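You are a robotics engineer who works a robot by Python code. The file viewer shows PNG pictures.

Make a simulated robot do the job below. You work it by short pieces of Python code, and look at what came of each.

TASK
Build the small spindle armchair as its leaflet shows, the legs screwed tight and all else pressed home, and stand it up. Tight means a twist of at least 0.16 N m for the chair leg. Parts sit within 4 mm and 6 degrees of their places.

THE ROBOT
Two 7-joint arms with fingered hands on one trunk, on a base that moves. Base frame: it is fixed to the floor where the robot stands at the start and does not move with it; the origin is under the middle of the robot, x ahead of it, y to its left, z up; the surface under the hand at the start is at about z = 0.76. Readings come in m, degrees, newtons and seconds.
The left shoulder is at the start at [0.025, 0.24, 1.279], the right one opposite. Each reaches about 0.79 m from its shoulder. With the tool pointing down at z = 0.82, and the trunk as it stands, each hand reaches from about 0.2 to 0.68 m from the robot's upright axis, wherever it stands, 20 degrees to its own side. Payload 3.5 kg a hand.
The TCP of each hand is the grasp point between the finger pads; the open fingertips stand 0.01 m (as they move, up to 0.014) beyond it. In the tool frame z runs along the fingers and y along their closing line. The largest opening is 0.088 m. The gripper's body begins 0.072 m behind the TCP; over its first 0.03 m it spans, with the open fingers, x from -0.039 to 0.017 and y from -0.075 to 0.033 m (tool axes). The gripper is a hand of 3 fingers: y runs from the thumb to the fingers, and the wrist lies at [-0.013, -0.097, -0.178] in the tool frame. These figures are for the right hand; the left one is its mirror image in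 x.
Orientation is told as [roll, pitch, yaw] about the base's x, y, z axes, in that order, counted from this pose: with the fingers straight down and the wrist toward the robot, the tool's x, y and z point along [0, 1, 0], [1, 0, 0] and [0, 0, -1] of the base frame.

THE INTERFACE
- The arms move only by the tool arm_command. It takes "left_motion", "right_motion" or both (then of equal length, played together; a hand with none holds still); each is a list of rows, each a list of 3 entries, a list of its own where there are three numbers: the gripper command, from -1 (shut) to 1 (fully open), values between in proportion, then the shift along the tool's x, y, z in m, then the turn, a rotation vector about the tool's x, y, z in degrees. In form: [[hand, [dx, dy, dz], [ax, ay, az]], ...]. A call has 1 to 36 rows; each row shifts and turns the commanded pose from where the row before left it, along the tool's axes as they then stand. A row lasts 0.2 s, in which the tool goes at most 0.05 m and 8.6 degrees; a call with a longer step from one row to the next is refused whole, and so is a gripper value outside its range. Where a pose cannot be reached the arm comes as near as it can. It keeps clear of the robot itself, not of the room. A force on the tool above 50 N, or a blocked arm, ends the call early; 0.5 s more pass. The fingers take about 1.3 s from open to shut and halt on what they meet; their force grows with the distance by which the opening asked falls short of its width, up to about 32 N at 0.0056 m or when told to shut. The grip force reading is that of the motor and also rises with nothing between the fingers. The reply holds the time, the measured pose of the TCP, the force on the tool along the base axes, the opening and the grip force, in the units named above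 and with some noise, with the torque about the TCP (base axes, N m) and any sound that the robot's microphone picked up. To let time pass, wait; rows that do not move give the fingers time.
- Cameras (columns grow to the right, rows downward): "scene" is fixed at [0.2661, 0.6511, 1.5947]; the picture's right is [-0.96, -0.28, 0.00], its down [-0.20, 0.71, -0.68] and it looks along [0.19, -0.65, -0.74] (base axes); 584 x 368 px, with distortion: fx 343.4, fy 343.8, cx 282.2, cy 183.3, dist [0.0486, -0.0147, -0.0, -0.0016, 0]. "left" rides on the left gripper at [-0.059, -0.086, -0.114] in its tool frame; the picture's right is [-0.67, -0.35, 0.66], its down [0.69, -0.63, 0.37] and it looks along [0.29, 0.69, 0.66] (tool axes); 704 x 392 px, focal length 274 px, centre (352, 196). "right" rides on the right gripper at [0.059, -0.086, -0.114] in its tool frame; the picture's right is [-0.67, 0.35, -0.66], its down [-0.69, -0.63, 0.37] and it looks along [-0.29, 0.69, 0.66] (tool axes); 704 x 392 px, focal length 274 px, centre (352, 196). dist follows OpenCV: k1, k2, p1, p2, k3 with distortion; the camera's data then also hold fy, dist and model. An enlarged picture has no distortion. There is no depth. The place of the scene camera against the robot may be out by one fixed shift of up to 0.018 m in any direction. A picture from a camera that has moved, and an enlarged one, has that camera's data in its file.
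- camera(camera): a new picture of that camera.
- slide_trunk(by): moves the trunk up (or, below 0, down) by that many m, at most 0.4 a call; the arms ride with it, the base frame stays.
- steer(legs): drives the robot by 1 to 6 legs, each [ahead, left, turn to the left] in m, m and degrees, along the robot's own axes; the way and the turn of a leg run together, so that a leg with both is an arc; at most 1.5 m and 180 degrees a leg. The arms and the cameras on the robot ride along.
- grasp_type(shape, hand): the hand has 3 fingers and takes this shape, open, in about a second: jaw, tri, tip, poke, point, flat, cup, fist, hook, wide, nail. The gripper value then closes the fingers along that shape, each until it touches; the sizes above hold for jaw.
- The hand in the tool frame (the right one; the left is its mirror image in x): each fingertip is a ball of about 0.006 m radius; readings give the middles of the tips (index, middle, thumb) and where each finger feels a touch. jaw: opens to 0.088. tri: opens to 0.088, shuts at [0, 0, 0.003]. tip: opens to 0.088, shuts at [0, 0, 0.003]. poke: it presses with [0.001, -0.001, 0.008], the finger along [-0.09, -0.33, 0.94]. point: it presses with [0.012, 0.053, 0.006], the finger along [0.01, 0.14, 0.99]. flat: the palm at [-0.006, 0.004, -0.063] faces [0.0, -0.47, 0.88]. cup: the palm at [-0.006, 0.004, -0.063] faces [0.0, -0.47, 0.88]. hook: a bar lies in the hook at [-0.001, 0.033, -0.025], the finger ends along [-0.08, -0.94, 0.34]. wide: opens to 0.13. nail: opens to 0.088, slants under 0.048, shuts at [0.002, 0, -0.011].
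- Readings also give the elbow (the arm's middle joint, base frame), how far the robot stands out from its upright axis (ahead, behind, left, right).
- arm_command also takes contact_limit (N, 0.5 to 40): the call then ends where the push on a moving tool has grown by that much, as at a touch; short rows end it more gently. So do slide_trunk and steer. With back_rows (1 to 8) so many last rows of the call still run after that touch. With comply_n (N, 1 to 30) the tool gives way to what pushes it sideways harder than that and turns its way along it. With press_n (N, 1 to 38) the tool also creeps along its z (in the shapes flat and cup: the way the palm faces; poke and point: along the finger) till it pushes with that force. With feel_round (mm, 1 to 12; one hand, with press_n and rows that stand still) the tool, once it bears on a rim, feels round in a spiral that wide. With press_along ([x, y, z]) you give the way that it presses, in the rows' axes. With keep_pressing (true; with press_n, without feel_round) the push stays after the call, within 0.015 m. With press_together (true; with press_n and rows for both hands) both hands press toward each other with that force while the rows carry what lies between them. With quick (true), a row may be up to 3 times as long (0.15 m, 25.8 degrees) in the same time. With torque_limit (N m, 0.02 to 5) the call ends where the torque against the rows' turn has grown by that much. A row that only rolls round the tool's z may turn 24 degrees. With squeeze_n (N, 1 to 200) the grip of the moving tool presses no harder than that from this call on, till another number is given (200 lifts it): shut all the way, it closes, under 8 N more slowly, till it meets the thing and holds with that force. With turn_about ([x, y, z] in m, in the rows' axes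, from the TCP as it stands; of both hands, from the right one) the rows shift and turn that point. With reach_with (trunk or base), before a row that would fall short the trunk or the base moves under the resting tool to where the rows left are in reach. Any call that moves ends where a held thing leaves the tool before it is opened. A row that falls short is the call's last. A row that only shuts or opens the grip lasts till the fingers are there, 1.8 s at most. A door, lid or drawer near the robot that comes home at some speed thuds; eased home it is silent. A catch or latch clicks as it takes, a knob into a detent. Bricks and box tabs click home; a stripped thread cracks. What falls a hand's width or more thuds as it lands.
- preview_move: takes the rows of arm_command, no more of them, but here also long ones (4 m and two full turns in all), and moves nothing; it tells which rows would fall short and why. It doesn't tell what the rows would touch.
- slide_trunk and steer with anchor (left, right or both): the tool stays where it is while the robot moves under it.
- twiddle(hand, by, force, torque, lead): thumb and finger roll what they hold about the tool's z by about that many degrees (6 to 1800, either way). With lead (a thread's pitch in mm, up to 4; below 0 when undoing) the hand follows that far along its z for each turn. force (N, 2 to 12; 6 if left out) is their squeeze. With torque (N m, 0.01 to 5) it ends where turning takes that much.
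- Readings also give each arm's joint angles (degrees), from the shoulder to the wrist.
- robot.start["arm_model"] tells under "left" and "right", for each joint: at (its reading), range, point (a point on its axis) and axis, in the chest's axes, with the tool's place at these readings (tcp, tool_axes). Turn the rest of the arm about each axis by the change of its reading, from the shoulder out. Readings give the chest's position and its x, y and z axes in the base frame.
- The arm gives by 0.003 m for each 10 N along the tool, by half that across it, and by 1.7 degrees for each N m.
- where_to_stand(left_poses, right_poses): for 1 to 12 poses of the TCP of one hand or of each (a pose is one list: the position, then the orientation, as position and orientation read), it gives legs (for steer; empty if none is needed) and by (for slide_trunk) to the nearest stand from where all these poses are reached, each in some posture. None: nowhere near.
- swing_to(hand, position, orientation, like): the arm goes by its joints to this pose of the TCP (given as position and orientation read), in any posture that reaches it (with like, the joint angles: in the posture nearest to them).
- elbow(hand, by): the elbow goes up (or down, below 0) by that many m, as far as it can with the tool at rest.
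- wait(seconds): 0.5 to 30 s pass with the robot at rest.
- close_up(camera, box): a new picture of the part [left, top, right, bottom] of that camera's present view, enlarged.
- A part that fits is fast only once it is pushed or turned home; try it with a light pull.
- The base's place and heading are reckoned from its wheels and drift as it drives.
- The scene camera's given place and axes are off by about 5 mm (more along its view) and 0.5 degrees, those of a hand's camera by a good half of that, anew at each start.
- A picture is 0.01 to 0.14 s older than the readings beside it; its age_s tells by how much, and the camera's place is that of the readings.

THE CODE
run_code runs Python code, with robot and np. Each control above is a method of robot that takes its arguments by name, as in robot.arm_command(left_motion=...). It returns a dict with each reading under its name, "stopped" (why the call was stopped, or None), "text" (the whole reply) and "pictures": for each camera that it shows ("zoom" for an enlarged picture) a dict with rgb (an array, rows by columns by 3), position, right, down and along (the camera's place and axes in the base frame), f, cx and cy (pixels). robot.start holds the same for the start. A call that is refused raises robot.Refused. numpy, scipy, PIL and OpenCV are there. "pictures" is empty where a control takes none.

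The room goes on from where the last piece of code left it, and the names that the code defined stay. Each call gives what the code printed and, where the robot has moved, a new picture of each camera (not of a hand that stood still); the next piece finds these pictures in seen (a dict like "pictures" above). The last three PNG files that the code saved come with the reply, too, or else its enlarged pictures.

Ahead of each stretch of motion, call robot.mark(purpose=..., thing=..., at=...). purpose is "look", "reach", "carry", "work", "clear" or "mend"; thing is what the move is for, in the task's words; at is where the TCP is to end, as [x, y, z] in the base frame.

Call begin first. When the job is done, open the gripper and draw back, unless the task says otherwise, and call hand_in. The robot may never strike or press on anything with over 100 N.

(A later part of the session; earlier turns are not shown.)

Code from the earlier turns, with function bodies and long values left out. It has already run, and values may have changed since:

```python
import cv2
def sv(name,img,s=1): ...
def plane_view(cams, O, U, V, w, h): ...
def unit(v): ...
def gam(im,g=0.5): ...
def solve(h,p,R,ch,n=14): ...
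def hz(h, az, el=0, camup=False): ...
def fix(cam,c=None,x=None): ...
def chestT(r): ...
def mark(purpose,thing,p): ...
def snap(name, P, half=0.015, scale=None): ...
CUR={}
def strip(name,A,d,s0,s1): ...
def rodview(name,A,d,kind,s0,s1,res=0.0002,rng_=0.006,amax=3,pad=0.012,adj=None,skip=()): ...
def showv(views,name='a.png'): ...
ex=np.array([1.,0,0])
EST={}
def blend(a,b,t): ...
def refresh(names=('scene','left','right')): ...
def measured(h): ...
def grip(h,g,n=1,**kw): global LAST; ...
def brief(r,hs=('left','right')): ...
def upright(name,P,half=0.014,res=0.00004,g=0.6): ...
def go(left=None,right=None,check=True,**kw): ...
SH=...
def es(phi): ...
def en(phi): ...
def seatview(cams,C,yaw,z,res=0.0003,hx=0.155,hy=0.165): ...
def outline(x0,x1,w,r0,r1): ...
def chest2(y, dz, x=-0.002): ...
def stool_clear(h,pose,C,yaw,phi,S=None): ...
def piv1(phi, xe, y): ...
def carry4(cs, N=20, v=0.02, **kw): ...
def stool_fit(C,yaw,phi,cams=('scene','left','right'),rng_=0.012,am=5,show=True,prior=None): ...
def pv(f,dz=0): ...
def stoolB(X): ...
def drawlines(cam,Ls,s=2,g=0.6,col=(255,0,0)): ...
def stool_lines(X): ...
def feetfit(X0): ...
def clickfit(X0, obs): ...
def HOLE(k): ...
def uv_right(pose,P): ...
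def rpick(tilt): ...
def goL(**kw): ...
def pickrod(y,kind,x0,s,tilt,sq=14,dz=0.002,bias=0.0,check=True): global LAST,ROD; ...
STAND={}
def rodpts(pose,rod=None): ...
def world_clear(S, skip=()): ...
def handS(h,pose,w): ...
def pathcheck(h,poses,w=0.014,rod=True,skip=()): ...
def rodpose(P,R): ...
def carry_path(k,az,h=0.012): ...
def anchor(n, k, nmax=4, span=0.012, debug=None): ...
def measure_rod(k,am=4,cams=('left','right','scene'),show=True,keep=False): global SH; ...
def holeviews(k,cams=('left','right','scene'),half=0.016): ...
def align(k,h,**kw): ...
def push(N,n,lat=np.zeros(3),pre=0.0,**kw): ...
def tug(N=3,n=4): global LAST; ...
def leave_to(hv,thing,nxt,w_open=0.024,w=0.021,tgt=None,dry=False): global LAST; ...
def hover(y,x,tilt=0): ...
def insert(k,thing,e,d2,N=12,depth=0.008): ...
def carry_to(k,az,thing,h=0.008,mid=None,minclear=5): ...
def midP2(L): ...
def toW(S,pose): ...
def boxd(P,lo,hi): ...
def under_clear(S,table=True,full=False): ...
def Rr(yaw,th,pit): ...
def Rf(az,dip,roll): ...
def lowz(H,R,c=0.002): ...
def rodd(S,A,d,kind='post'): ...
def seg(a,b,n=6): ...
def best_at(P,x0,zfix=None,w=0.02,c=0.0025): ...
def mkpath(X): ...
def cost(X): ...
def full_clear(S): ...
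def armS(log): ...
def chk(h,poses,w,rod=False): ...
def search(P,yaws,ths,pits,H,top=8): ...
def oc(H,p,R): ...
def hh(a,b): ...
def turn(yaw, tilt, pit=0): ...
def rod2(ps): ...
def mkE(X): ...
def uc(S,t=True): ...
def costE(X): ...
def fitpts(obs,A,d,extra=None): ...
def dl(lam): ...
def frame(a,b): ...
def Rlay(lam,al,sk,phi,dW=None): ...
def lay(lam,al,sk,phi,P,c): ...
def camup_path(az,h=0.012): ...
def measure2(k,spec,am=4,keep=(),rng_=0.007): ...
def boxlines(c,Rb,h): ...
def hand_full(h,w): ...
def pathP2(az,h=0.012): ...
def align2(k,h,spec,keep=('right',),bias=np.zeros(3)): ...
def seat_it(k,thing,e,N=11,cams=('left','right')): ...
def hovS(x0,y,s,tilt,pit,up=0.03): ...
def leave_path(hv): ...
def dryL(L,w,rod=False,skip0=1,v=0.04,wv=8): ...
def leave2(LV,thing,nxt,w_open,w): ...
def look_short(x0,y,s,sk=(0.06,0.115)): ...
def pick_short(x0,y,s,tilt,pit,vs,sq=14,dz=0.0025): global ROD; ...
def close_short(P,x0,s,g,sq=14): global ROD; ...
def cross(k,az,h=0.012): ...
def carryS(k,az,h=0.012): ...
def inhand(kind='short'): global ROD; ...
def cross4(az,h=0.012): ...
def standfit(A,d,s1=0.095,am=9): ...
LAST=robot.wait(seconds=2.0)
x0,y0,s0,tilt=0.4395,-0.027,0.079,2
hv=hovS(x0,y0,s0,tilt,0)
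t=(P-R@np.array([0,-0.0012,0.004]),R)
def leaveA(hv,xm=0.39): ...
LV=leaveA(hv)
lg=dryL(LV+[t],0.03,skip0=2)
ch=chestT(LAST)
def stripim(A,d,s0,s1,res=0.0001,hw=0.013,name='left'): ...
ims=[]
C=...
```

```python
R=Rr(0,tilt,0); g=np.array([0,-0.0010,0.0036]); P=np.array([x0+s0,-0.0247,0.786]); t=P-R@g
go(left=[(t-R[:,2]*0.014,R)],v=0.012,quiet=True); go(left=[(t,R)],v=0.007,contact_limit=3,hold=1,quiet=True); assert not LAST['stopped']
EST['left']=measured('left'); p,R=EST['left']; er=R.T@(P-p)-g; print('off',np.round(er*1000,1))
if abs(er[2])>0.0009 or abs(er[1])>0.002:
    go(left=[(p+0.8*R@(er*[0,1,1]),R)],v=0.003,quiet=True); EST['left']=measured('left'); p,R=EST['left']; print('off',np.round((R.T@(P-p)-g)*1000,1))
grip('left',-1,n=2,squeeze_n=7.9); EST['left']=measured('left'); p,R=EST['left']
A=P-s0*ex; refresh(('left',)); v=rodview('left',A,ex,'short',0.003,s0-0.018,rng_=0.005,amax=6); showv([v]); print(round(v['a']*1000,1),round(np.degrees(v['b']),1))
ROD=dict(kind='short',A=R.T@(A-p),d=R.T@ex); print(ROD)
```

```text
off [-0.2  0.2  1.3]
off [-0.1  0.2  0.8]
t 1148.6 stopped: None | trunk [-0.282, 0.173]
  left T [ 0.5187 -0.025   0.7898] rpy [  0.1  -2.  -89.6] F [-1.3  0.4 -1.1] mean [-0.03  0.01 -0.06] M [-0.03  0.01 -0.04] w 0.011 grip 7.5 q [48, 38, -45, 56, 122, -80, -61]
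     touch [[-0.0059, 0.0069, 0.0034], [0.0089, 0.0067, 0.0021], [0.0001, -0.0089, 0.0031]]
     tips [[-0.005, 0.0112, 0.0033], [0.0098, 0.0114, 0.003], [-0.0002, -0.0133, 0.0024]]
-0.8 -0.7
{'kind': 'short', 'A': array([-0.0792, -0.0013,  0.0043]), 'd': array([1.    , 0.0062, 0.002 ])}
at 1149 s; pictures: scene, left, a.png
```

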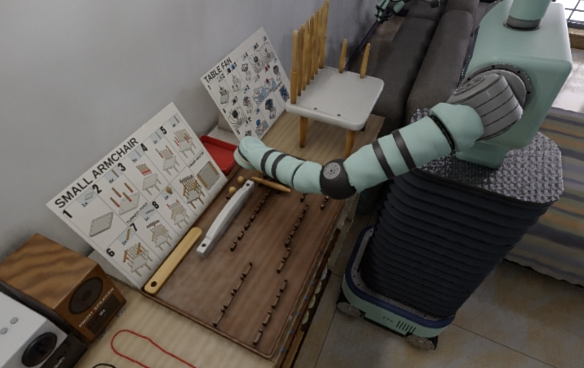

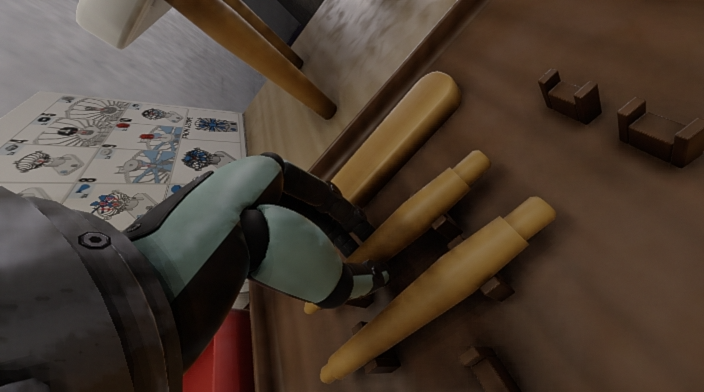

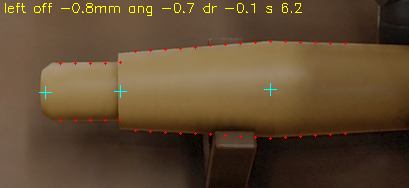

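```python
def carry1(k,az,h=0.008):
    p,R=EST['left']; t=rodpose(HOLE(k)-SH['left']+[0,0,h],hz('left',az))
    up=(p+[0,0.0005,0.035],R); m=blend(up,t,0.45); m[0][:]=[0.5*(p[0]+t[0][0])+0.01,-0.04,0.95]
    U=blend(up,t,0.92); U[0][:]=[t[0][0]+0.0,-0.11,t[0][2]+0.02]; pre=(t[0]+[-0.005,0.02,0.014],t[1])
    return [up,m,U,pre,t]
for az in (-45,-52):
    L=carry1('hA1',az); lg=dryL(L+[(L[-1][0]-[0,0,0.025],L[-1][1])],0.012,rod=True)
    print([tuple(np.round(l[3],2)) for l in lg[::3]])
```

```text
left hand ('shorts', 29) [29, 51, 72, 93, 110, 108, 104, 99, 96, 94, 97, 96, 83, 65, 56, 43]
left err 0.0002 margin 30 body 0.144 low elbow [0.1447 0.1191 0.9441] q end [  20.   25.  -16.  108.  122.  -65. -135.]
    room clearance of forearm (0.133, array([0.1938, 0.0947, 0.9614]), 'table')
   forearm ('tray', 147)
   rod [0, 21, 36, 48, 61, 74, 87, 100, 109, 100, 90, 81, 65, 38, 9, -6, -7]
   every row is in reach 17 hands 366
[(np.float64(0.25), np.float64(0.17), np.float64(1.06)), (np.float64(0.2), np.float64(0.22), np.float64(1.06)), (np.float64(0.17), np.float64(0.23), np.float64(1.04)), (np.float64(0.14), np.float64(0.21), np.float64(1.01)), (np.float64(0.15), np.float64(0.17), np.float64(0.97)), (np.float64(0.14), np.float64(0.12), np.float64(0.94))]
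left hand ('shorts', 29) [29, 51, 72, 92, 111, 109, 106, 101, 96, 95, 98, 97, 82, 63, 54, 43]
left err 0.0002 margin 25 body 0.143 low elbow [0.1627 0.1162 0.9507] q end [  23.   25.  -15.  102.  131.  -75. -135.]
    room clearance of forearm (0.131, array([0.2131, 0.0935, 0.9667]), 'table')
   forearm ('tray', 144)
   rod [0, 22, 36, 48, 61, 74, 87, 100, 110, 100, 91, 82, 66, 40, 10, -6, -7]
   every row is in reach 17 hands 369
[(np.float64(0.25), np.float64(0.17), np.float64(1.06)), (np.float64(0.21), np.float64(0.21), np.float64(1.06)), (np.float64(0.17), np.float64(0.22), np.float64(1.04)), (np.float64(0.15), np.float64(0.21), np.float64(1.01)), (np.float64(0.16), np.float64(0.17), np.float64(0.98)), (np.float64(0.16), np.float64(0.12), np.float64(0.95))]
at 1149 s; pictures: scene
```

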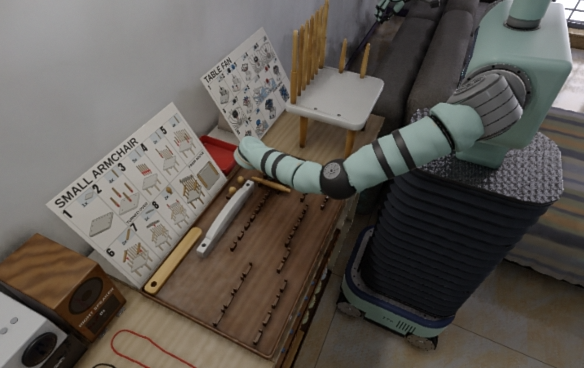

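```python
def lift_carry(k,az,thing='short arm spindle'):
    L=carry1(k,az); mark('carry',thing,L[-1][0])
    go(left=L[:1],v=0.016,quiet=True); brief(LAST,['left']); assert not LAST['stopped']
    p,R=measured('left'); refresh(('left',)); v=rodview('left',p+R@ROD['A'],R@ROD['d'],'short',0.003,0.06,rng_=0.008,amax=9); showv([v]); print(round(v['a']*1000,1),round(np.degrees(v['b']),1))
    assert abs(np.degrees(v['b']))<6 and abs(v['a'])<0.006 and all(LAST['left_touch'])
    go(left=L[1:-1],v=0.04,w=8,smooth=1,quiet=True); EST['left']=measured('left'); brief(LAST,['left']); assert not LAST['stopped']
SP1={'left':(0.003,0.062,[]),'right':(0.003,0.135,[(0.062,0.1)]),'scene':(0.003,0.135,[(0.06,0.1)])}
lift_carry('hA1',-47)
e,d2,ok=measure2('hA1',SP1,am=8,rng_=0.010); holeviews('hA1',('left','right','scene'),half=0.03)
```

```text
t 1149.7 stopped: None | trunk [-0.282, 0.173]
  left T [ 0.5198 -0.0236  0.8236] rpy [  0.1  -2.  -89.6] F [-0.2 -0.4 -1.3] M [-0.01  0.02  0.01] w 0.0106 grip 8.0 q [48, 42, -45, 63, 123, -81, -55]
     touch [[-0.0041, 0.0065, 0.0033], [0.0091, 0.0067, 0.0023], [0.0, -0.0092, 0.0034]]
-1.7 -0.8
t 1153.3 stopped: None | trunk [-0.282, 0.173]
  left T [ 0.442  -0.1784  1.0566] rpy [  90.1   -0.5 -137.2] F [ 0.6 -0.1  0.2] M [-0.02 -0.01 -0.02] w 0.0099 grip 7.6 q [21, 29, -13, 112, 126, -68, -128]
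     touch [[-0.0052, 0.0059, 0.0033], [0.0084, 0.0071, 0.0029], [-0.0006, -0.0088, 0.003]]
 left:[ 0.8 -0.4  2.3][] right:[-0.9  0.1  0.3]['A1', 'A2'] scene:[ 0. -0.  0.]['A2']
   tilt [-0.3 -2.1] end - hole mm [-7.8 22.5 21. ] in hand [-0.0791 -0.0025  0.001 ] [0.999  0.0361 0.0245] [('l', 8.1, -0.1), ('r', 4.6, 0.0), ('s', 3.2, -0.1)]
at 1153 s; pictures: scene, left, a.png, b.png
```

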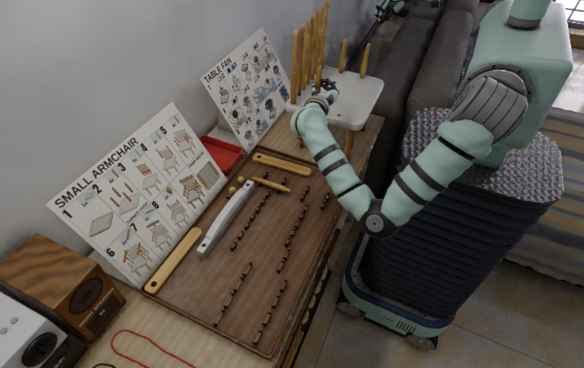

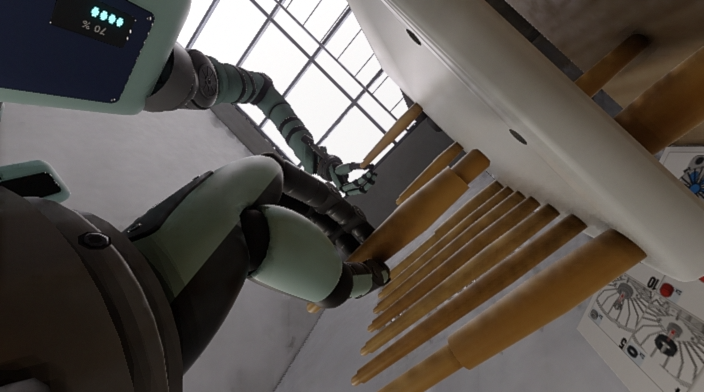

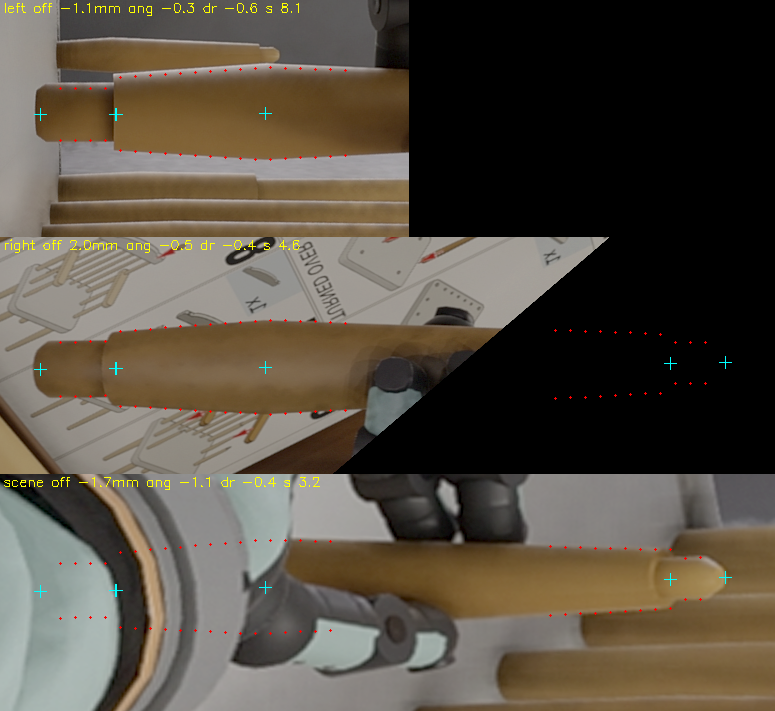

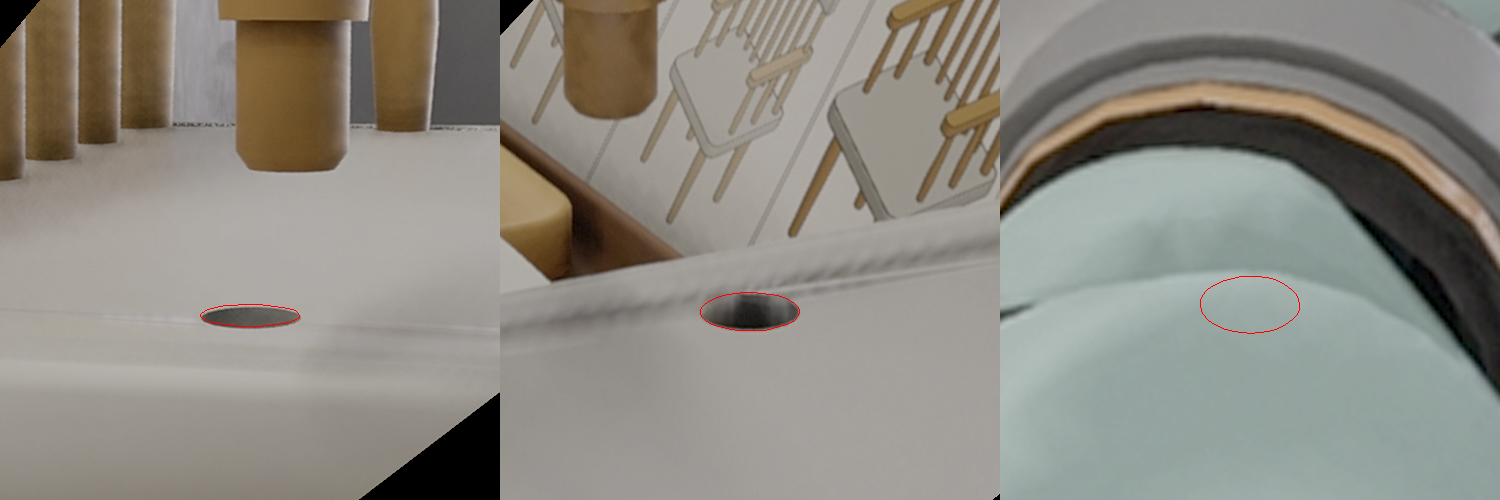

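```python
SH['left']=np.array([0,0,0.0003])
e,d2,ok=measure2('hA1',SP1,am=3,keep=('left',))
e,d2,ok=align2('hA1',0.004,{'left':SP1['left'],'right':(0.003,0.085,[(0.062,0.1)])},keep=('left',))
```

```text
right:[-0.9  0.1  0.3]['A1', 'A2'] scene:[ 0. -0.  0.]['A2']
   tilt [-0.1 -1.8] end - hole mm [-8.4 21.5 18.9] in hand [-0.0792 -0.0017  0.0022] [0.9993 0.0305 0.0223] [('l', 7.9, -0.1), ('r', 4.5, -0.0), ('s', 3.0, 0.1)]
 right:[-0.6  0.1  0.1]['A1', 'A2']
   tilt [ 0.  -0.5] end - hole mm [ 1.1 -0.1  4.3] in hand [-0.0792 -0.0014  0.0018] [0.9993 0.0281 0.0232] [('l', 8.6, -0.0), ('r', 7.7, 0.0)]
at 1155 s; pictures: scene, left, a.png, b.png
```

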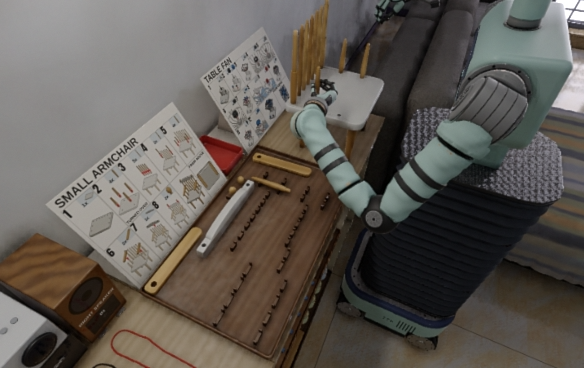

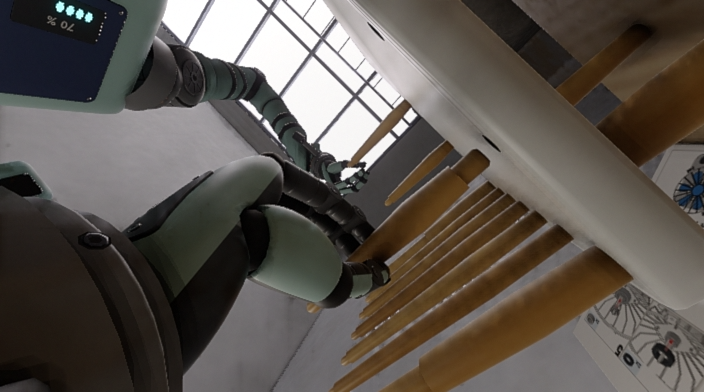

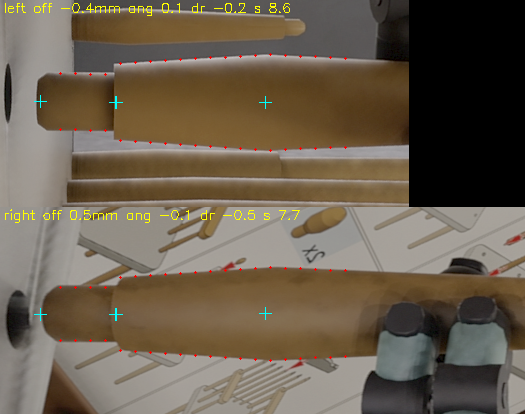

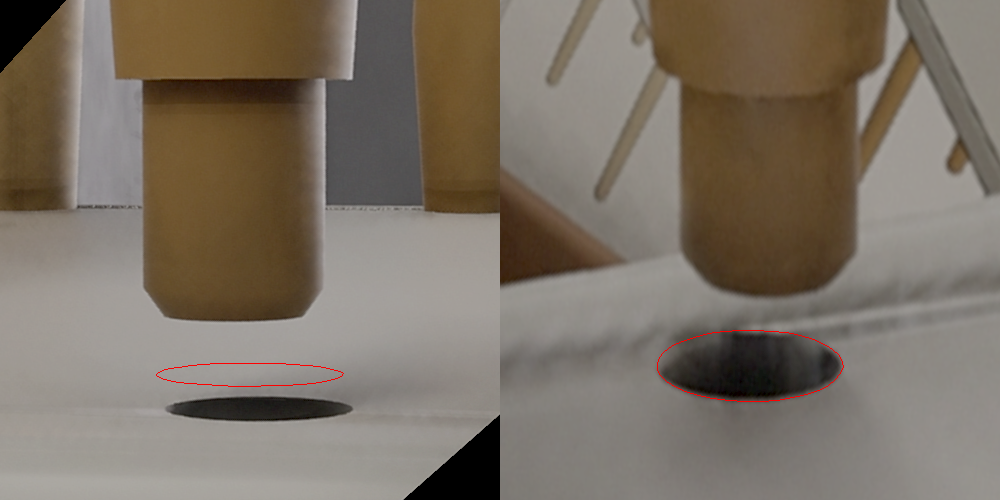

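```python
SH['left']=np.array([0.0006,0,0.0022]); SP2={'left':SP1['left'],'right':(0.003,0.085,[(0.062,0.1)])}
e,d2,ok=measure2('hA1',SP2,am=3,keep=('left',))
def seat2(k,e,thing='short arm spindle'):
    p,R=EST['left']; t=p-e*[1,1,0]*0.85; mark('work',thing,t-[0,0,e[2]+0.014])
    go(left=[(t-[0,0,0.003],R),(t-[0,0,e[2]+0.007],R)],v=0.0025,contact_limit=3,quiet=True); EST['left']=measured('left'); brief(LAST,['left'])
    if not LAST['stopped']: push(11,7,squeeze_n=14)
    refresh(); holeviews(k,('left','right'))
    if 'snap' in str(LAST.get('heard')): STAND[k]='short'
seat2('hA1',e)
```

```text
right:[-0.6  0.1  0.1]['A1', 'A2']
   tilt [-0.  -0.6] end - hole mm [1.6 0.9 6.2] in hand [-0.0791 -0.002   0.001 ] [0.9992 0.0302 0.0244] [('l', 8.5, 0.0), ('r', 7.7, 0.0)]
t 1156.6 stopped: stopped in row 6 (left hand): the force on the tool changed by as much as was asked; the commanded pose now lies on the row's line, as far along as the tool got | trunk [-0.282, 0.173]
  left T [ 0.4496 -0.1978  1.0351] rpy [  90.9   -1.3 -136.8] F [ 0.1 -0.2  0.6] M [ 0.04 -0.01  0.01] w 0.0098 grip 8.2 q [21, 24, -14, 108, 124, -68, -132]
     touch [[-0.0052, 0.0077, 0.0035], [0.0108, 0.0067, 0.0036], [-0.0008, -0.0088, 0.0028]]
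  + stopped in row 6 (left hand) the force on the tool changed by as much as was asked; the commanded pose now lies on the row's line, as far along as the tool got
   off target left [-0.8  0.4  6.5] mm [-0.1  0.1 -0. ] elbow [0.154  0.1121 0.9469]
t 1156.6 stopped: stopped in row 6 (left hand): the force on the tool changed by as much as was asked; the commanded pose now lies on the row's line, as far along as the tool got | trunk [-0.282, 0.173]
  left T [ 0.4496 -0.1978  1.0351] rpy [  90.9   -1.3 -136.8] F [ 0.1 -0.2  0.6] M [ 0.04 -0.01  0.01] w 0.0098 grip 8.2 q [21, 24, -14, 108, 124, -68, -132]
     touch [[-0.0052, 0.0077, 0.0035], [0.0108, 0.0067, 0.0036], [-0.0008, -0.0088, 0.0028]]
  + stopped in row 6 (left hand) the force on the tool changed by as much as was asked; the commanded pose now lies on the row's line, as far along as the tool got
at 1157 s; pictures: scene, left, a.png, b.png
```

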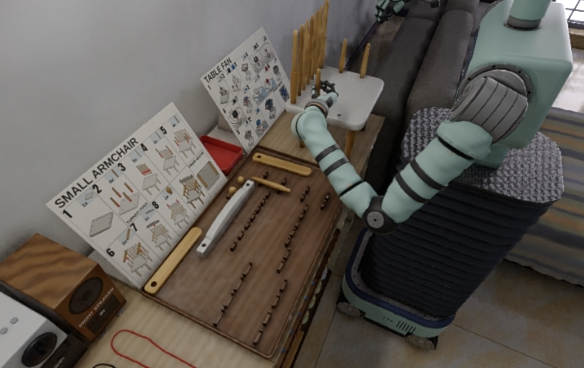

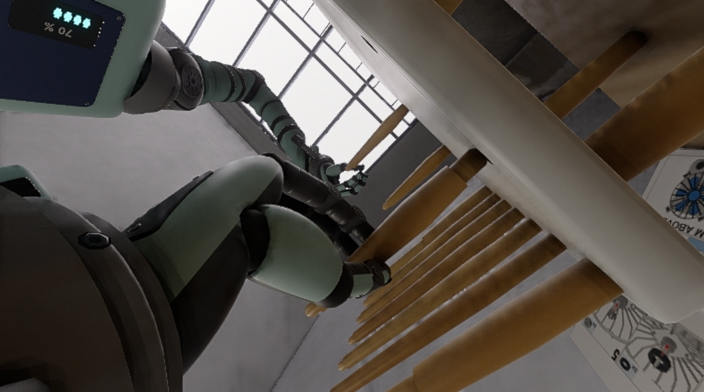

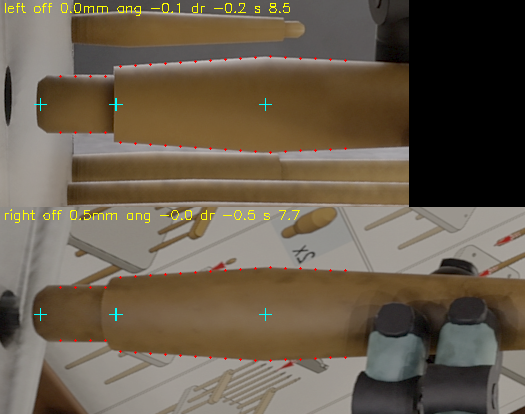

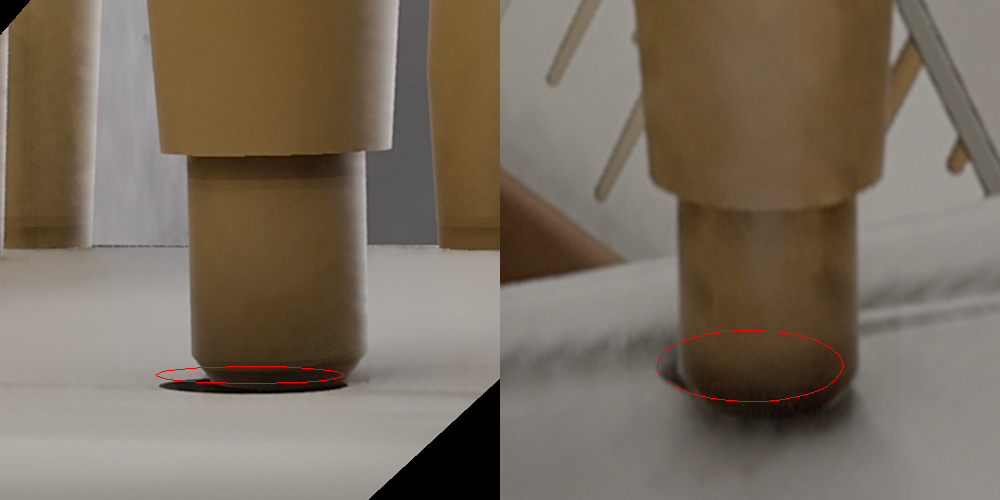

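```python
for n in ('left','right'): print(n, fix(CUR[n])['position'], unit((HOLE('hA1')-fix(CUR[n])['position'])*[1,1,0]))
SH['left']=np.array([0.00025,0,0.00065])
print(ROD)
e,d2,ok=measure2('hA1',SP2,am=6,keep=('left',))
holeviews('hA1',('left','right'),half=0.012)
```

```text
left [ 0.4276 -0.0544  0.9701] [ 0.1643 -0.9864 -0.    ]
right [ 0.242  -0.6195  1.1533] [ 0.4476  0.8942 -0.    ]
{'kind': 'short', 'A': array([-0.0791, -0.002 ,  0.001 ]), 'd': array([0.9992, 0.0302, 0.0244])}
 right:[-0.6  0.2  0.1]['A2']
   tilt [0.6 2.4] end - hole mm [-1.4 -5.1 -2.1] in hand [-0.0793  0.0021  0.0048] [ 0.9999 -0.0126 -0.0072] [('l', 8.4, -0.1), ('r', 7.3, -0.1)]
at 1157 s; pictures: a.png, b.png
```

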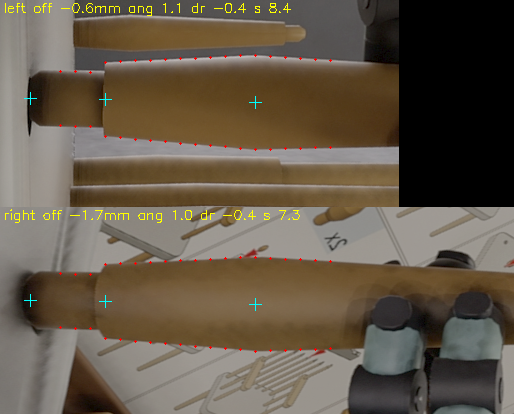

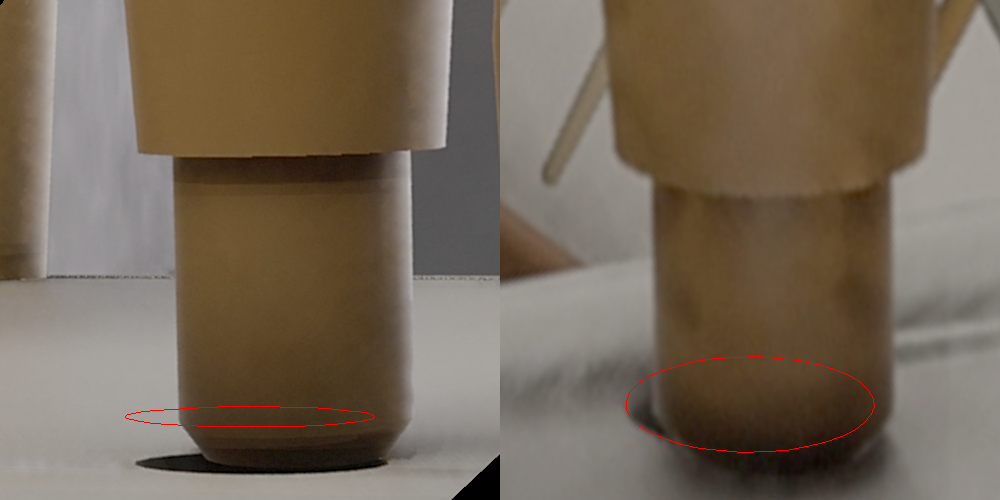

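```python
SH['left']=np.array([0.0006,0,0.0022])
e,d2,ok=measure2('hA1',SP2,am=3,keep=('left',))
EST['left']=measured('left'); p,R=EST['left']
t=rodpose(HOLE('hA1')-SH['left']+[0,0,0.003],R); mark('mend','short arm spindle',t[0])
go(left=[(p+[0,0,0.003],R),t],v=0.003,w=1.5,hold=2,quiet=True); EST['left']=measured('left'); brief(LAST,['left'])
e,d2,ok=measure2('hA1',SP2,am=4,keep=('left',)); holeviews('hA1',('left','right'),half=0.012)
```

```text
right:[-0.6  0.3  0.1]['A2']
   tilt [0.6 2.8] end - hole mm [-1.1 -4.8 -0.6] in hand [-0.0793  0.002   0.0045] [ 0.9998 -0.0169 -0.0126] [('l', 8.3, -0.0), ('r', 7.3, -0.0)]
t 1157.8 stopped: None | trunk [-0.282, 0.173]
  left T [ 0.4499 -0.1974  1.04  ] rpy [  89.5    0.8 -137.1] F [-1.  -0.2  0. ] mean [-0.21 -0.32 -0.29] M [ 0.01 -0.02 -0.05] w 0.0099 grip 8.0 q [23, 26, -15, 109, 123, -68, -130]
     touch [[-0.0048, 0.007, 0.0028], [0.0092, 0.0068, 0.0033], [-0.0002, -0.0083, 0.0039]]
 right:[-0.7  0.3  0.1]['A2']
   tilt [-0.7 -1.2] end - hole mm [0.4 0.6 3.6] in hand [-0.0793  0.0004  0.0041] [ 1.      0.0099 -0.0007] [('l', 8.4, 0.0), ('r', 8.0, 0.0)]
at 1158 s; pictures: scene, left, a.png, b.png
```

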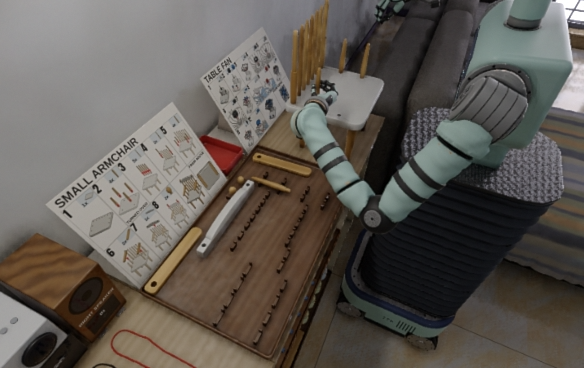

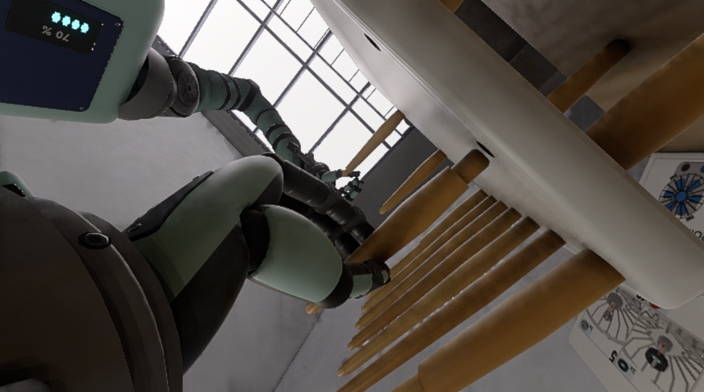

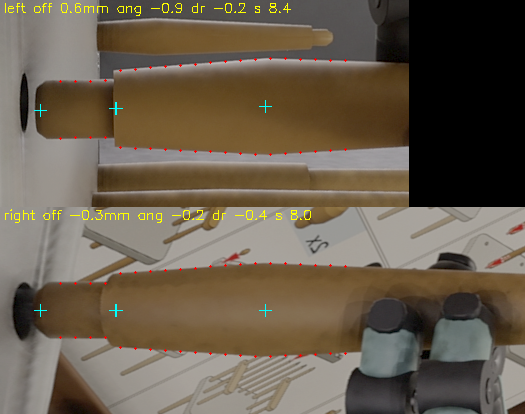

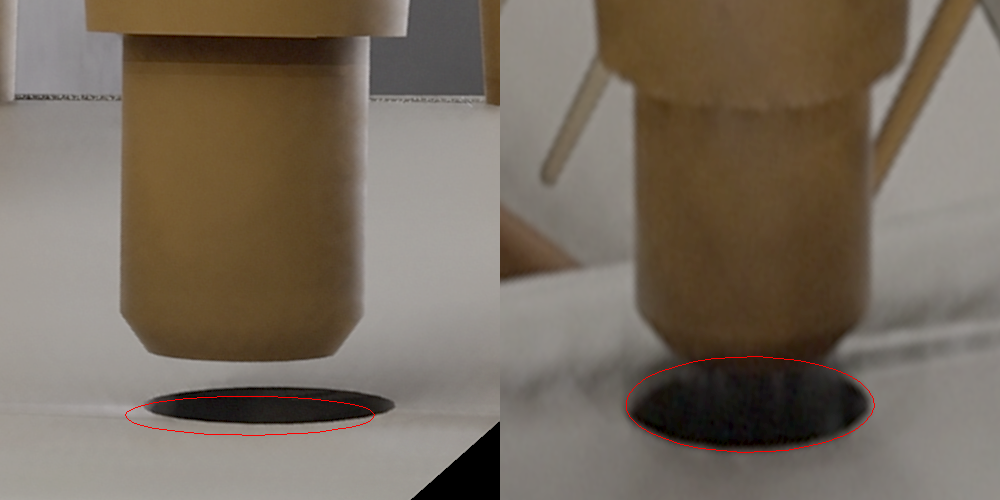

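```python
def footvs(k,cams=('left','right'),half=0.012,h0=0.0):
    # lateral offset of the tenon against the hole, inside each picture
    rows=[];b=[];ims=[]
    for n in cams:
        res=half/250; cc=upright(n,HOLE(k)+[0,0,0.008],half=half,res=res); im=cc['rgb'].astype(float); g_=im.mean(2); ch=(im[...,0]-im[...,2])/(g_+10)
        dark=(g_<0.55*np.median(g_[440:480]))&(np.abs(ch)<0.25); dark[:330]=False
        from scipy import ndimage as ni
        lab,m=ni.label(ni.binary_opening(dark,iterations=1)); i=1+np.argmax([np.sum(lab==j+1) for j in range(m)]); ys,xs=np.nonzero(lab==i); hx0,hx1=xs.min(),xs.max()+1
        pr=ni.gaussian_filter1d(ch[200:270].mean(0),1.5); gr=np.gradient(pr); pb=np.abs(np.gradient(ni.gaussian_filter1d(g_[200:270].mean(0),1.5)))
        sc0=gr/np.abs(gr).max()+pb/pb.max(); sc1=-gr/np.abs(gr).max()+pb/pb.max()
        x0_,x1_=max(((a,a+w_) for a in range(20,230) for w_ in range(225,255)),key=lambda q:sc0[q[0]]+sc1[q[1]])
        off=((x0_+x1_+1)-(hx0+hx1))/2*res; C=fix(CUR[n])['position']; u=unit((HOLE(k)-C)*[1,1,0]); rows.append([u[1],-u[0]]); b.append(off)
        print(n,'hole',hx0,hx1,'y',round(ys.mean()),'tenon',x0_,x1_,'off mm',round(off*1000,2),'ratio',round((x1_-x0_)/(hx1-hx0),3))
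        o=cc['rgb'].copy()
        for x in (hx0,hx1): cv2.line(o,(int(x),380),(int(x),440),(255,0,0),1)
        for x in (x0_,x1_): cv2.line(o,(int(x),200),(int(x),270),(0,255,255),1)
        ims.append(o)
    sv('b.png',np.hstack(ims)); e=np.linalg.solve(np.array(rows),b); print('e mm',np.round(e*1000,1)); return np.r_[e,0]
for i in range(2):
    refresh(('left','right')); ee=footvs('hA1'); print(CUR['left'].get('age_s'),CUR['right'].get('age_s'))
```

```text
left hole 149 395 y 405 tenon 121 354 off mm -1.63 ratio 0.947
right hole 128 368 y 404 tenon 136 369 off mm 0.24 ratio 0.971
e mm [1.3 2.1]
0.053 0.028
left hole 149 395 y 405 tenon 121 354 off mm -1.63 ratio 0.947
right hole 129 367 y 404 tenon 136 369 off mm 0.24 ratio 0.979
e mm [1.3 2.1]
0.053 0.028
at 1158 s; pictures: b.png
```

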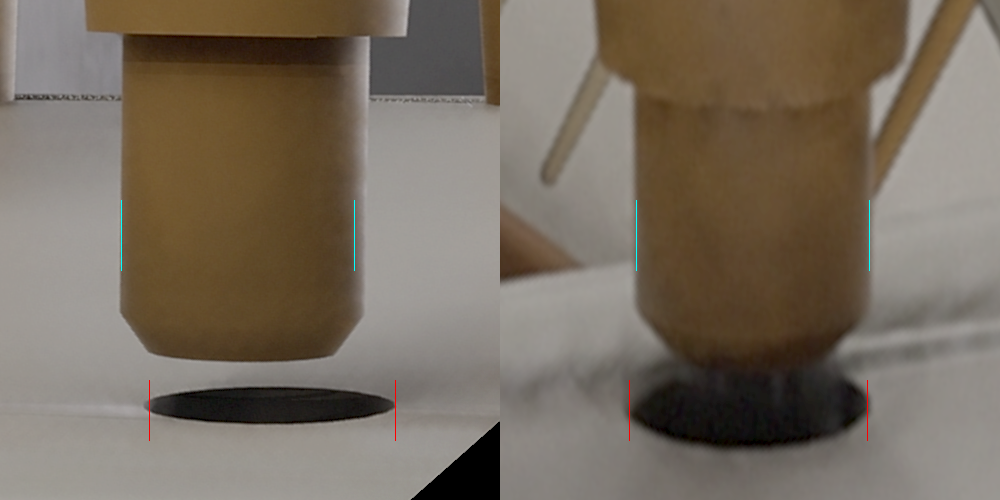

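```python
p,R=EST['left']; t=p-np.array([0.0008,0.0012,0]); mark('work','short arm spindle',t-[0,0,0.018])
go(left=[(t-[0,0,0.001],R),(t-[0,0,0.0095],R)],v=0.0015,contact_limit=2,quiet=True); EST['left']=measured('left'); brief(LAST,['left'])
refresh(); holeviews('hA1',('left','right'),half=0.012)
```

```text
t 1159.6 stopped: None | trunk [-0.282, 0.173]
  left T [ 0.4487 -0.197   1.0301] rpy [  89.5    0.8 -137.1] F [-0.6  0.1  0.1] M [ 0.05  0.02 -0.03] w 0.01 grip 7.5 q [22, 26, -15, 108, 123, -68, -132]
     touch [[-0.0056, 0.0078, 0.0029], [0.0093, 0.0068, 0.0027], [0.0006, -0.0083, 0.0026]]
at 1160 s; pictures: scene, left, b.png
```

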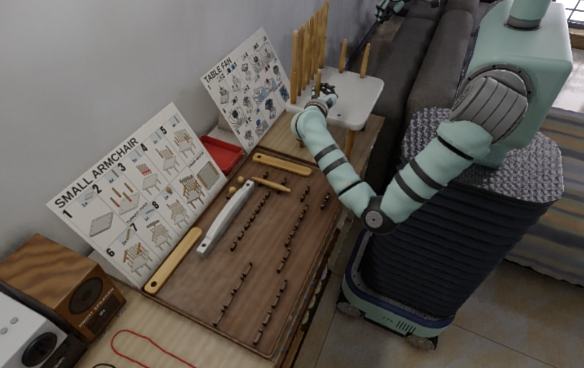

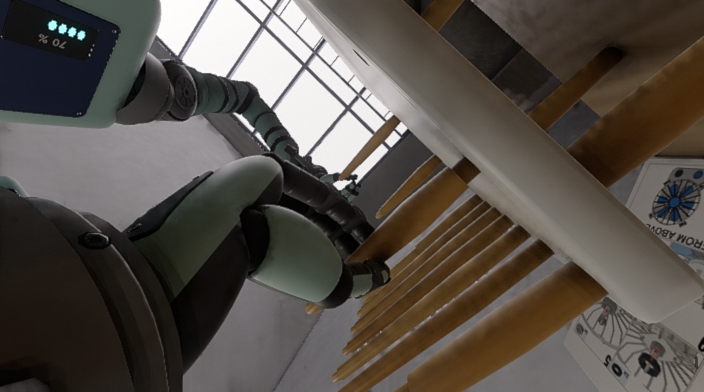

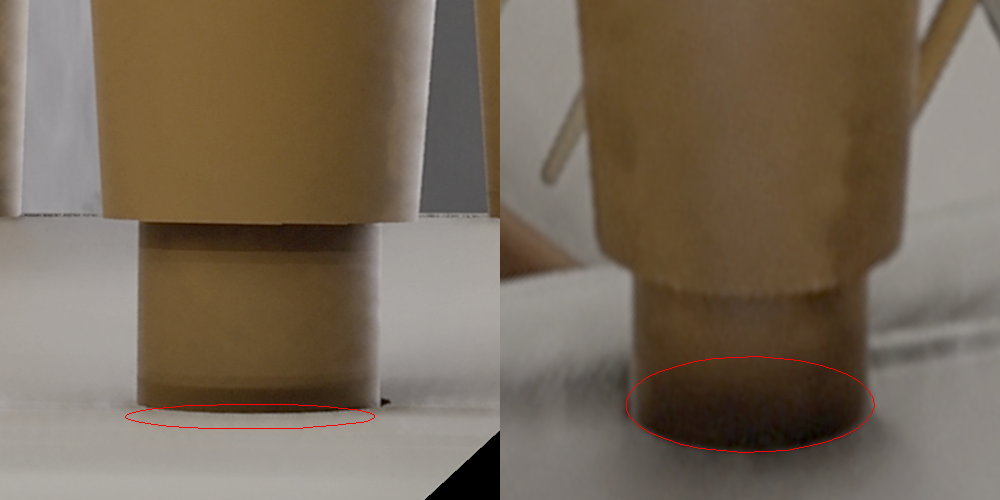

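```python
push(11,7,squeeze_n=14); refresh(); holeviews('hA1',('left','right'))
if 'snap' in str(LAST.get('heard')):
    STAND['hA1']='short'
    y0=0.012; hv=hovS(x0,y0,s0,0,0)
    def leaveB(hv):
        p,R=EST['left']; a=(p-0.04*unit(R[:,2]*[1,1,0])+[0,0,0.008],R)
        m=blend(a,hv,0.3); m[0][:]=[0.5*(a[0][0]+hv[0][0])-0.01,-0.08,1.02]; m1=blend(a,hv,0.75); m1[0][:]=[hv[0][0]-0.01,hv[0][1]-0.02,0.93]; m2=blend(a,hv,0.97); m2[0][:]=hv[0]+[0,-0.002,0.05]
        return [a,m,m1,m2,hv]
    LV=leaveB(hv); lg=dryL(LV+[(hv[0]-[0,0,0.028],hv[1])],0.03,skip0=2)
```

```text
t 1161.5 stopped: None | trunk [-0.282, 0.173]
  left T [ 0.4494 -0.1974  1.0184] rpy [  89.8    0.6 -137.1] F [1.1 1.1 8.8] mean [0.62 0.8  4.55] M [-0.04  0.02  0.  ] w 0.0095 grip 14.3 q [21, 25, -15, 106, 124, -69, -134]
     touch [[-0.0037, 0.007, 0.0029], [0.009, 0.0071, 0.0032], [0.0019, -0.0096, 0.0024]]
  + heard snap
     went mm [  0.2   0.6 -11.4] tips [[-0.0041, 0.0113, 0.0023], [0.0091, 0.0115, 0.003], [0.0013, -0.0117, 0.0019]] ['heard: snap']
left hand ('shorts', -8) [40, 55, 74, 88, 97, 103, 109, 117, 124, 105, 85, 62, 31, 1, -8]
left err 0.0000 margin 31 body 0.168 low elbow [0.1312 0.174  0.9691] q end [ 48.  40. -45.  53. 124. -82. -64.]
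    room clearance of forearm (0.122, array([0.531 , 0.1089, 0.9674]), 'table')
   forearm ('tray', 140)
   every row is in reach 17 hands 376
at 1162 s; pictures: scene, left, b.png
```

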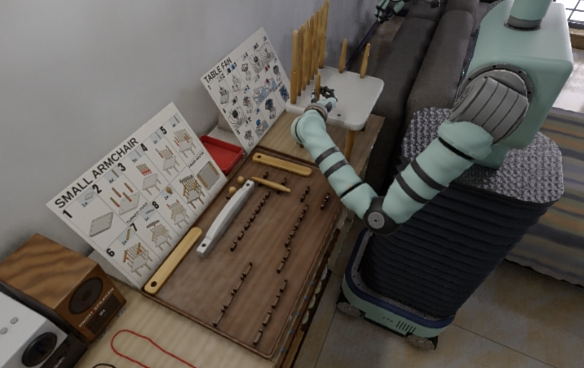

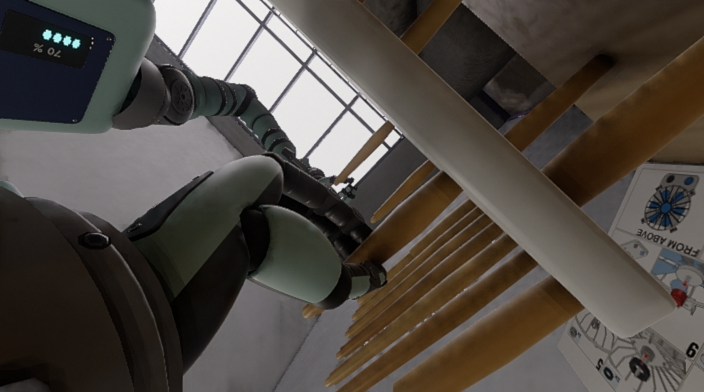

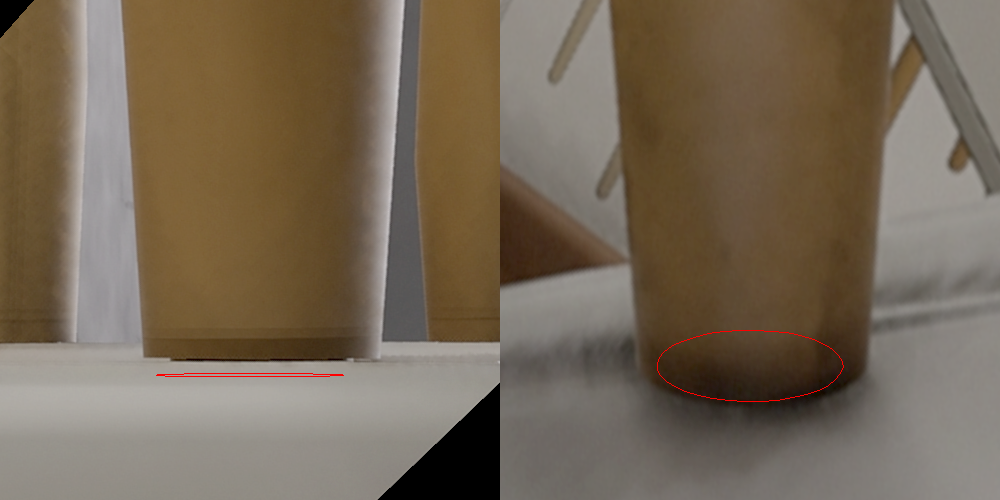

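```python
leave2(LV,'short arm spindle','short arm spindle',0.034,0.024)
refresh(('left',)); A=np.array([x0,y0,0.786]); v=rodview('left',A,ex,'short',0.003,0.064,rng_=0.005,amax=1.2); showv([v]); yy=y0+(v['a']+0.5*v['b']*0.04)/v['n'][1]; print(yy,v['score'])
```

```text
t 1164.2 stopped: None | trunk [-0.282, 0.173]
  left T [ 0.4509 -0.1992  1.0196] rpy [  89.8    0.8 -137. ] F [-0.9  0.4  0.3] mean [-0.18  0.59  0.98] M [-0.06 -0.02  0.01] w 0.0326 grip 0.1 q [21, 25, -15, 106, 124, -69, -134]
     tips [[-0.0045, 0.0228, 0.0047], [0.0106, 0.0235, 0.0037], [0.0011, -0.0243, 0.002]]
t 1167.9 stopped: None | trunk [-0.282, 0.173]
  left T [0.5189 0.013  0.8152] rpy [ -0.1   0.3 -90.2] F [ 1.1 -0.1 -0.2] M [ 0.01  0.02 -0.02] w 0.026 grip 0.1 q [48, 44, -44, 60, 124, -84, -58]
   off target left [ 0.1  1.2 -2.4] mm [ 0.4  0.1 -0.1] elbow [0.258  0.168  1.0609]
0.012593212915050648 7.546276569366455
at 1168 s; pictures: scene, left, a.png
```

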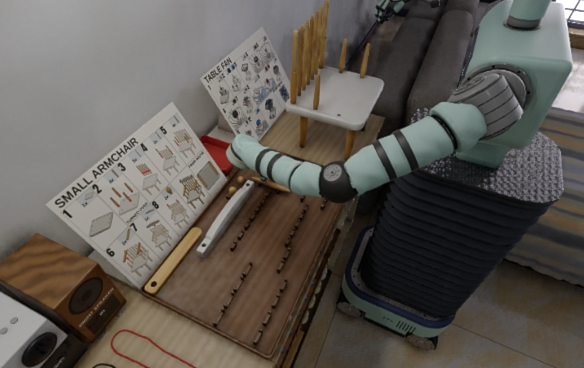

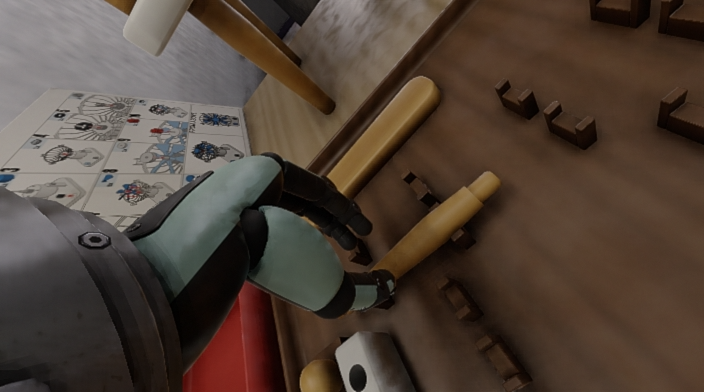

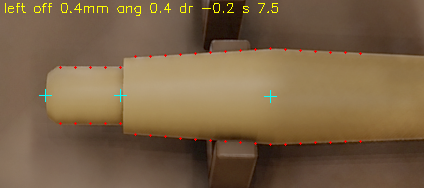

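```python
VARM=[CUR['left'],snap('left',np.array([0.44,-0.092,0.78]),half=0.04),snap('left',np.array([0.565,0.06,0.79]),half=0.04)]
R=Rr(0,0,0); g=np.array([0,-0.0010,0.0042]); P=np.array([x0+s0,0.0126,0.786]); t=P-R@g
go(left=[(t-R[:,2]*0.014,R)],v=0.012,quiet=True); go(left=[(t,R)],v=0.007,contact_limit=3,hold=1,quiet=True); assert not LAST['stopped']
EST['left']=measured('left'); p,R=EST['left']; er=R.T@(P-p)-g; print('off',np.round(er*1000,1))
if abs(er[2])>0.0011 or abs(er[1])>0.002:
    go(left=[(p+0.8*R@(er*[0,1,1]),R)],v=0.003,quiet=True); EST['left']=measured('left'); p,R=EST['left']; print('off',np.round((R.T@(P-p)-g)*1000,1))
grip('left',-1,n=2,squeeze_n=7.9); EST['left']=measured('left'); p,R=EST['left']
A=P-s0*ex; refresh(('left',)); v=rodview('left',A,ex,'short',0.003,s0-0.018,rng_=0.005,amax=6); showv([v]); print(round(v['a']*1000,1),round(np.degrees(v['b']),1))
ROD=dict(kind='short',A=R.T@(A-p),d=R.T@ex); print(ROD)
for az in (-47,-55):
    L=carry1('hA2',az); lg=dryL(L+[(L[-1][0]-[0,0,0.025],L[-1][1])],0.012,rod=True)
```

```text
off [-0.3  0.4  1.1]
off [0.1 0.5 0.7]
t 1171.4 stopped: None | trunk [-0.282, 0.173]
  left T [0.5183 0.0124 0.7907] rpy [  0.1   0.  -90.1] F [ 0.6 -0.3 -0.2] mean [ 0.01 -0.46  0.17] M [ 0.01  0.02 -0.02] w 0.0134 grip 7.9 q [47, 41, -44, 54, 122, -83, -63]
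     touch [[-0.0044, 0.007, 0.0031], [0.0084, 0.0074, 0.0031], [-0.001, -0.0093, 0.0031]]
     tips [[-0.005, 0.0113, 0.0035], [0.0083, 0.0108, 0.0031], [-0.0001, -0.0125, 0.0022]]
-1.8 0.6
{'kind': 'short', 'A': array([-0.079 , -0.0005,  0.0048]), 'd': array([ 1.    , -0.0011,  0.0012])}
left hand ('shorts', 29) [29, 52, 72, 93, 114, 110, 105, 99, 96, 94, 97, 99, 87, 69, 60, 43]
left err 0.0001 margin 16 body 0.147 low elbow [0.086  0.1378 0.9364] q end [   9.   28.  -17.  123.  119.  -63. -132.]
    room clearance of forearm (0.151, array([0.1792, 0.0822, 0.9743]), 'table')
   forearm ('seat', 151)
   rod [0, 21, 36, 48, 61, 74, 87, 100, 109, 100, 91, 81, 65, 39, 10, -6, -7]
   every row is in reach 17 hands 363
left hand ('shorts', 30) [30, 52, 72, 93, 113, 112, 106, 102, 97, 95, 98, 99, 86, 68, 58, 43]
left err 0.0000 margin 21 body 0.153 low elbow [0.1081 0.1352 0.94  ] q end [  13.   28.  -16.  117.  129.  -74. -133.]
    room clearance of forearm (0.143, array([0.2038, 0.0829, 0.9765]), 'table')
   forearm ('seat', 156)
   rod [0, 22, 36, 48, 61, 74, 87, 99, 109, 100, 91, 82, 67, 40, 10, -6, -7]
   every row is in reach 17 hands 365
at 1171 s; pictures: scene, left, a.png
```

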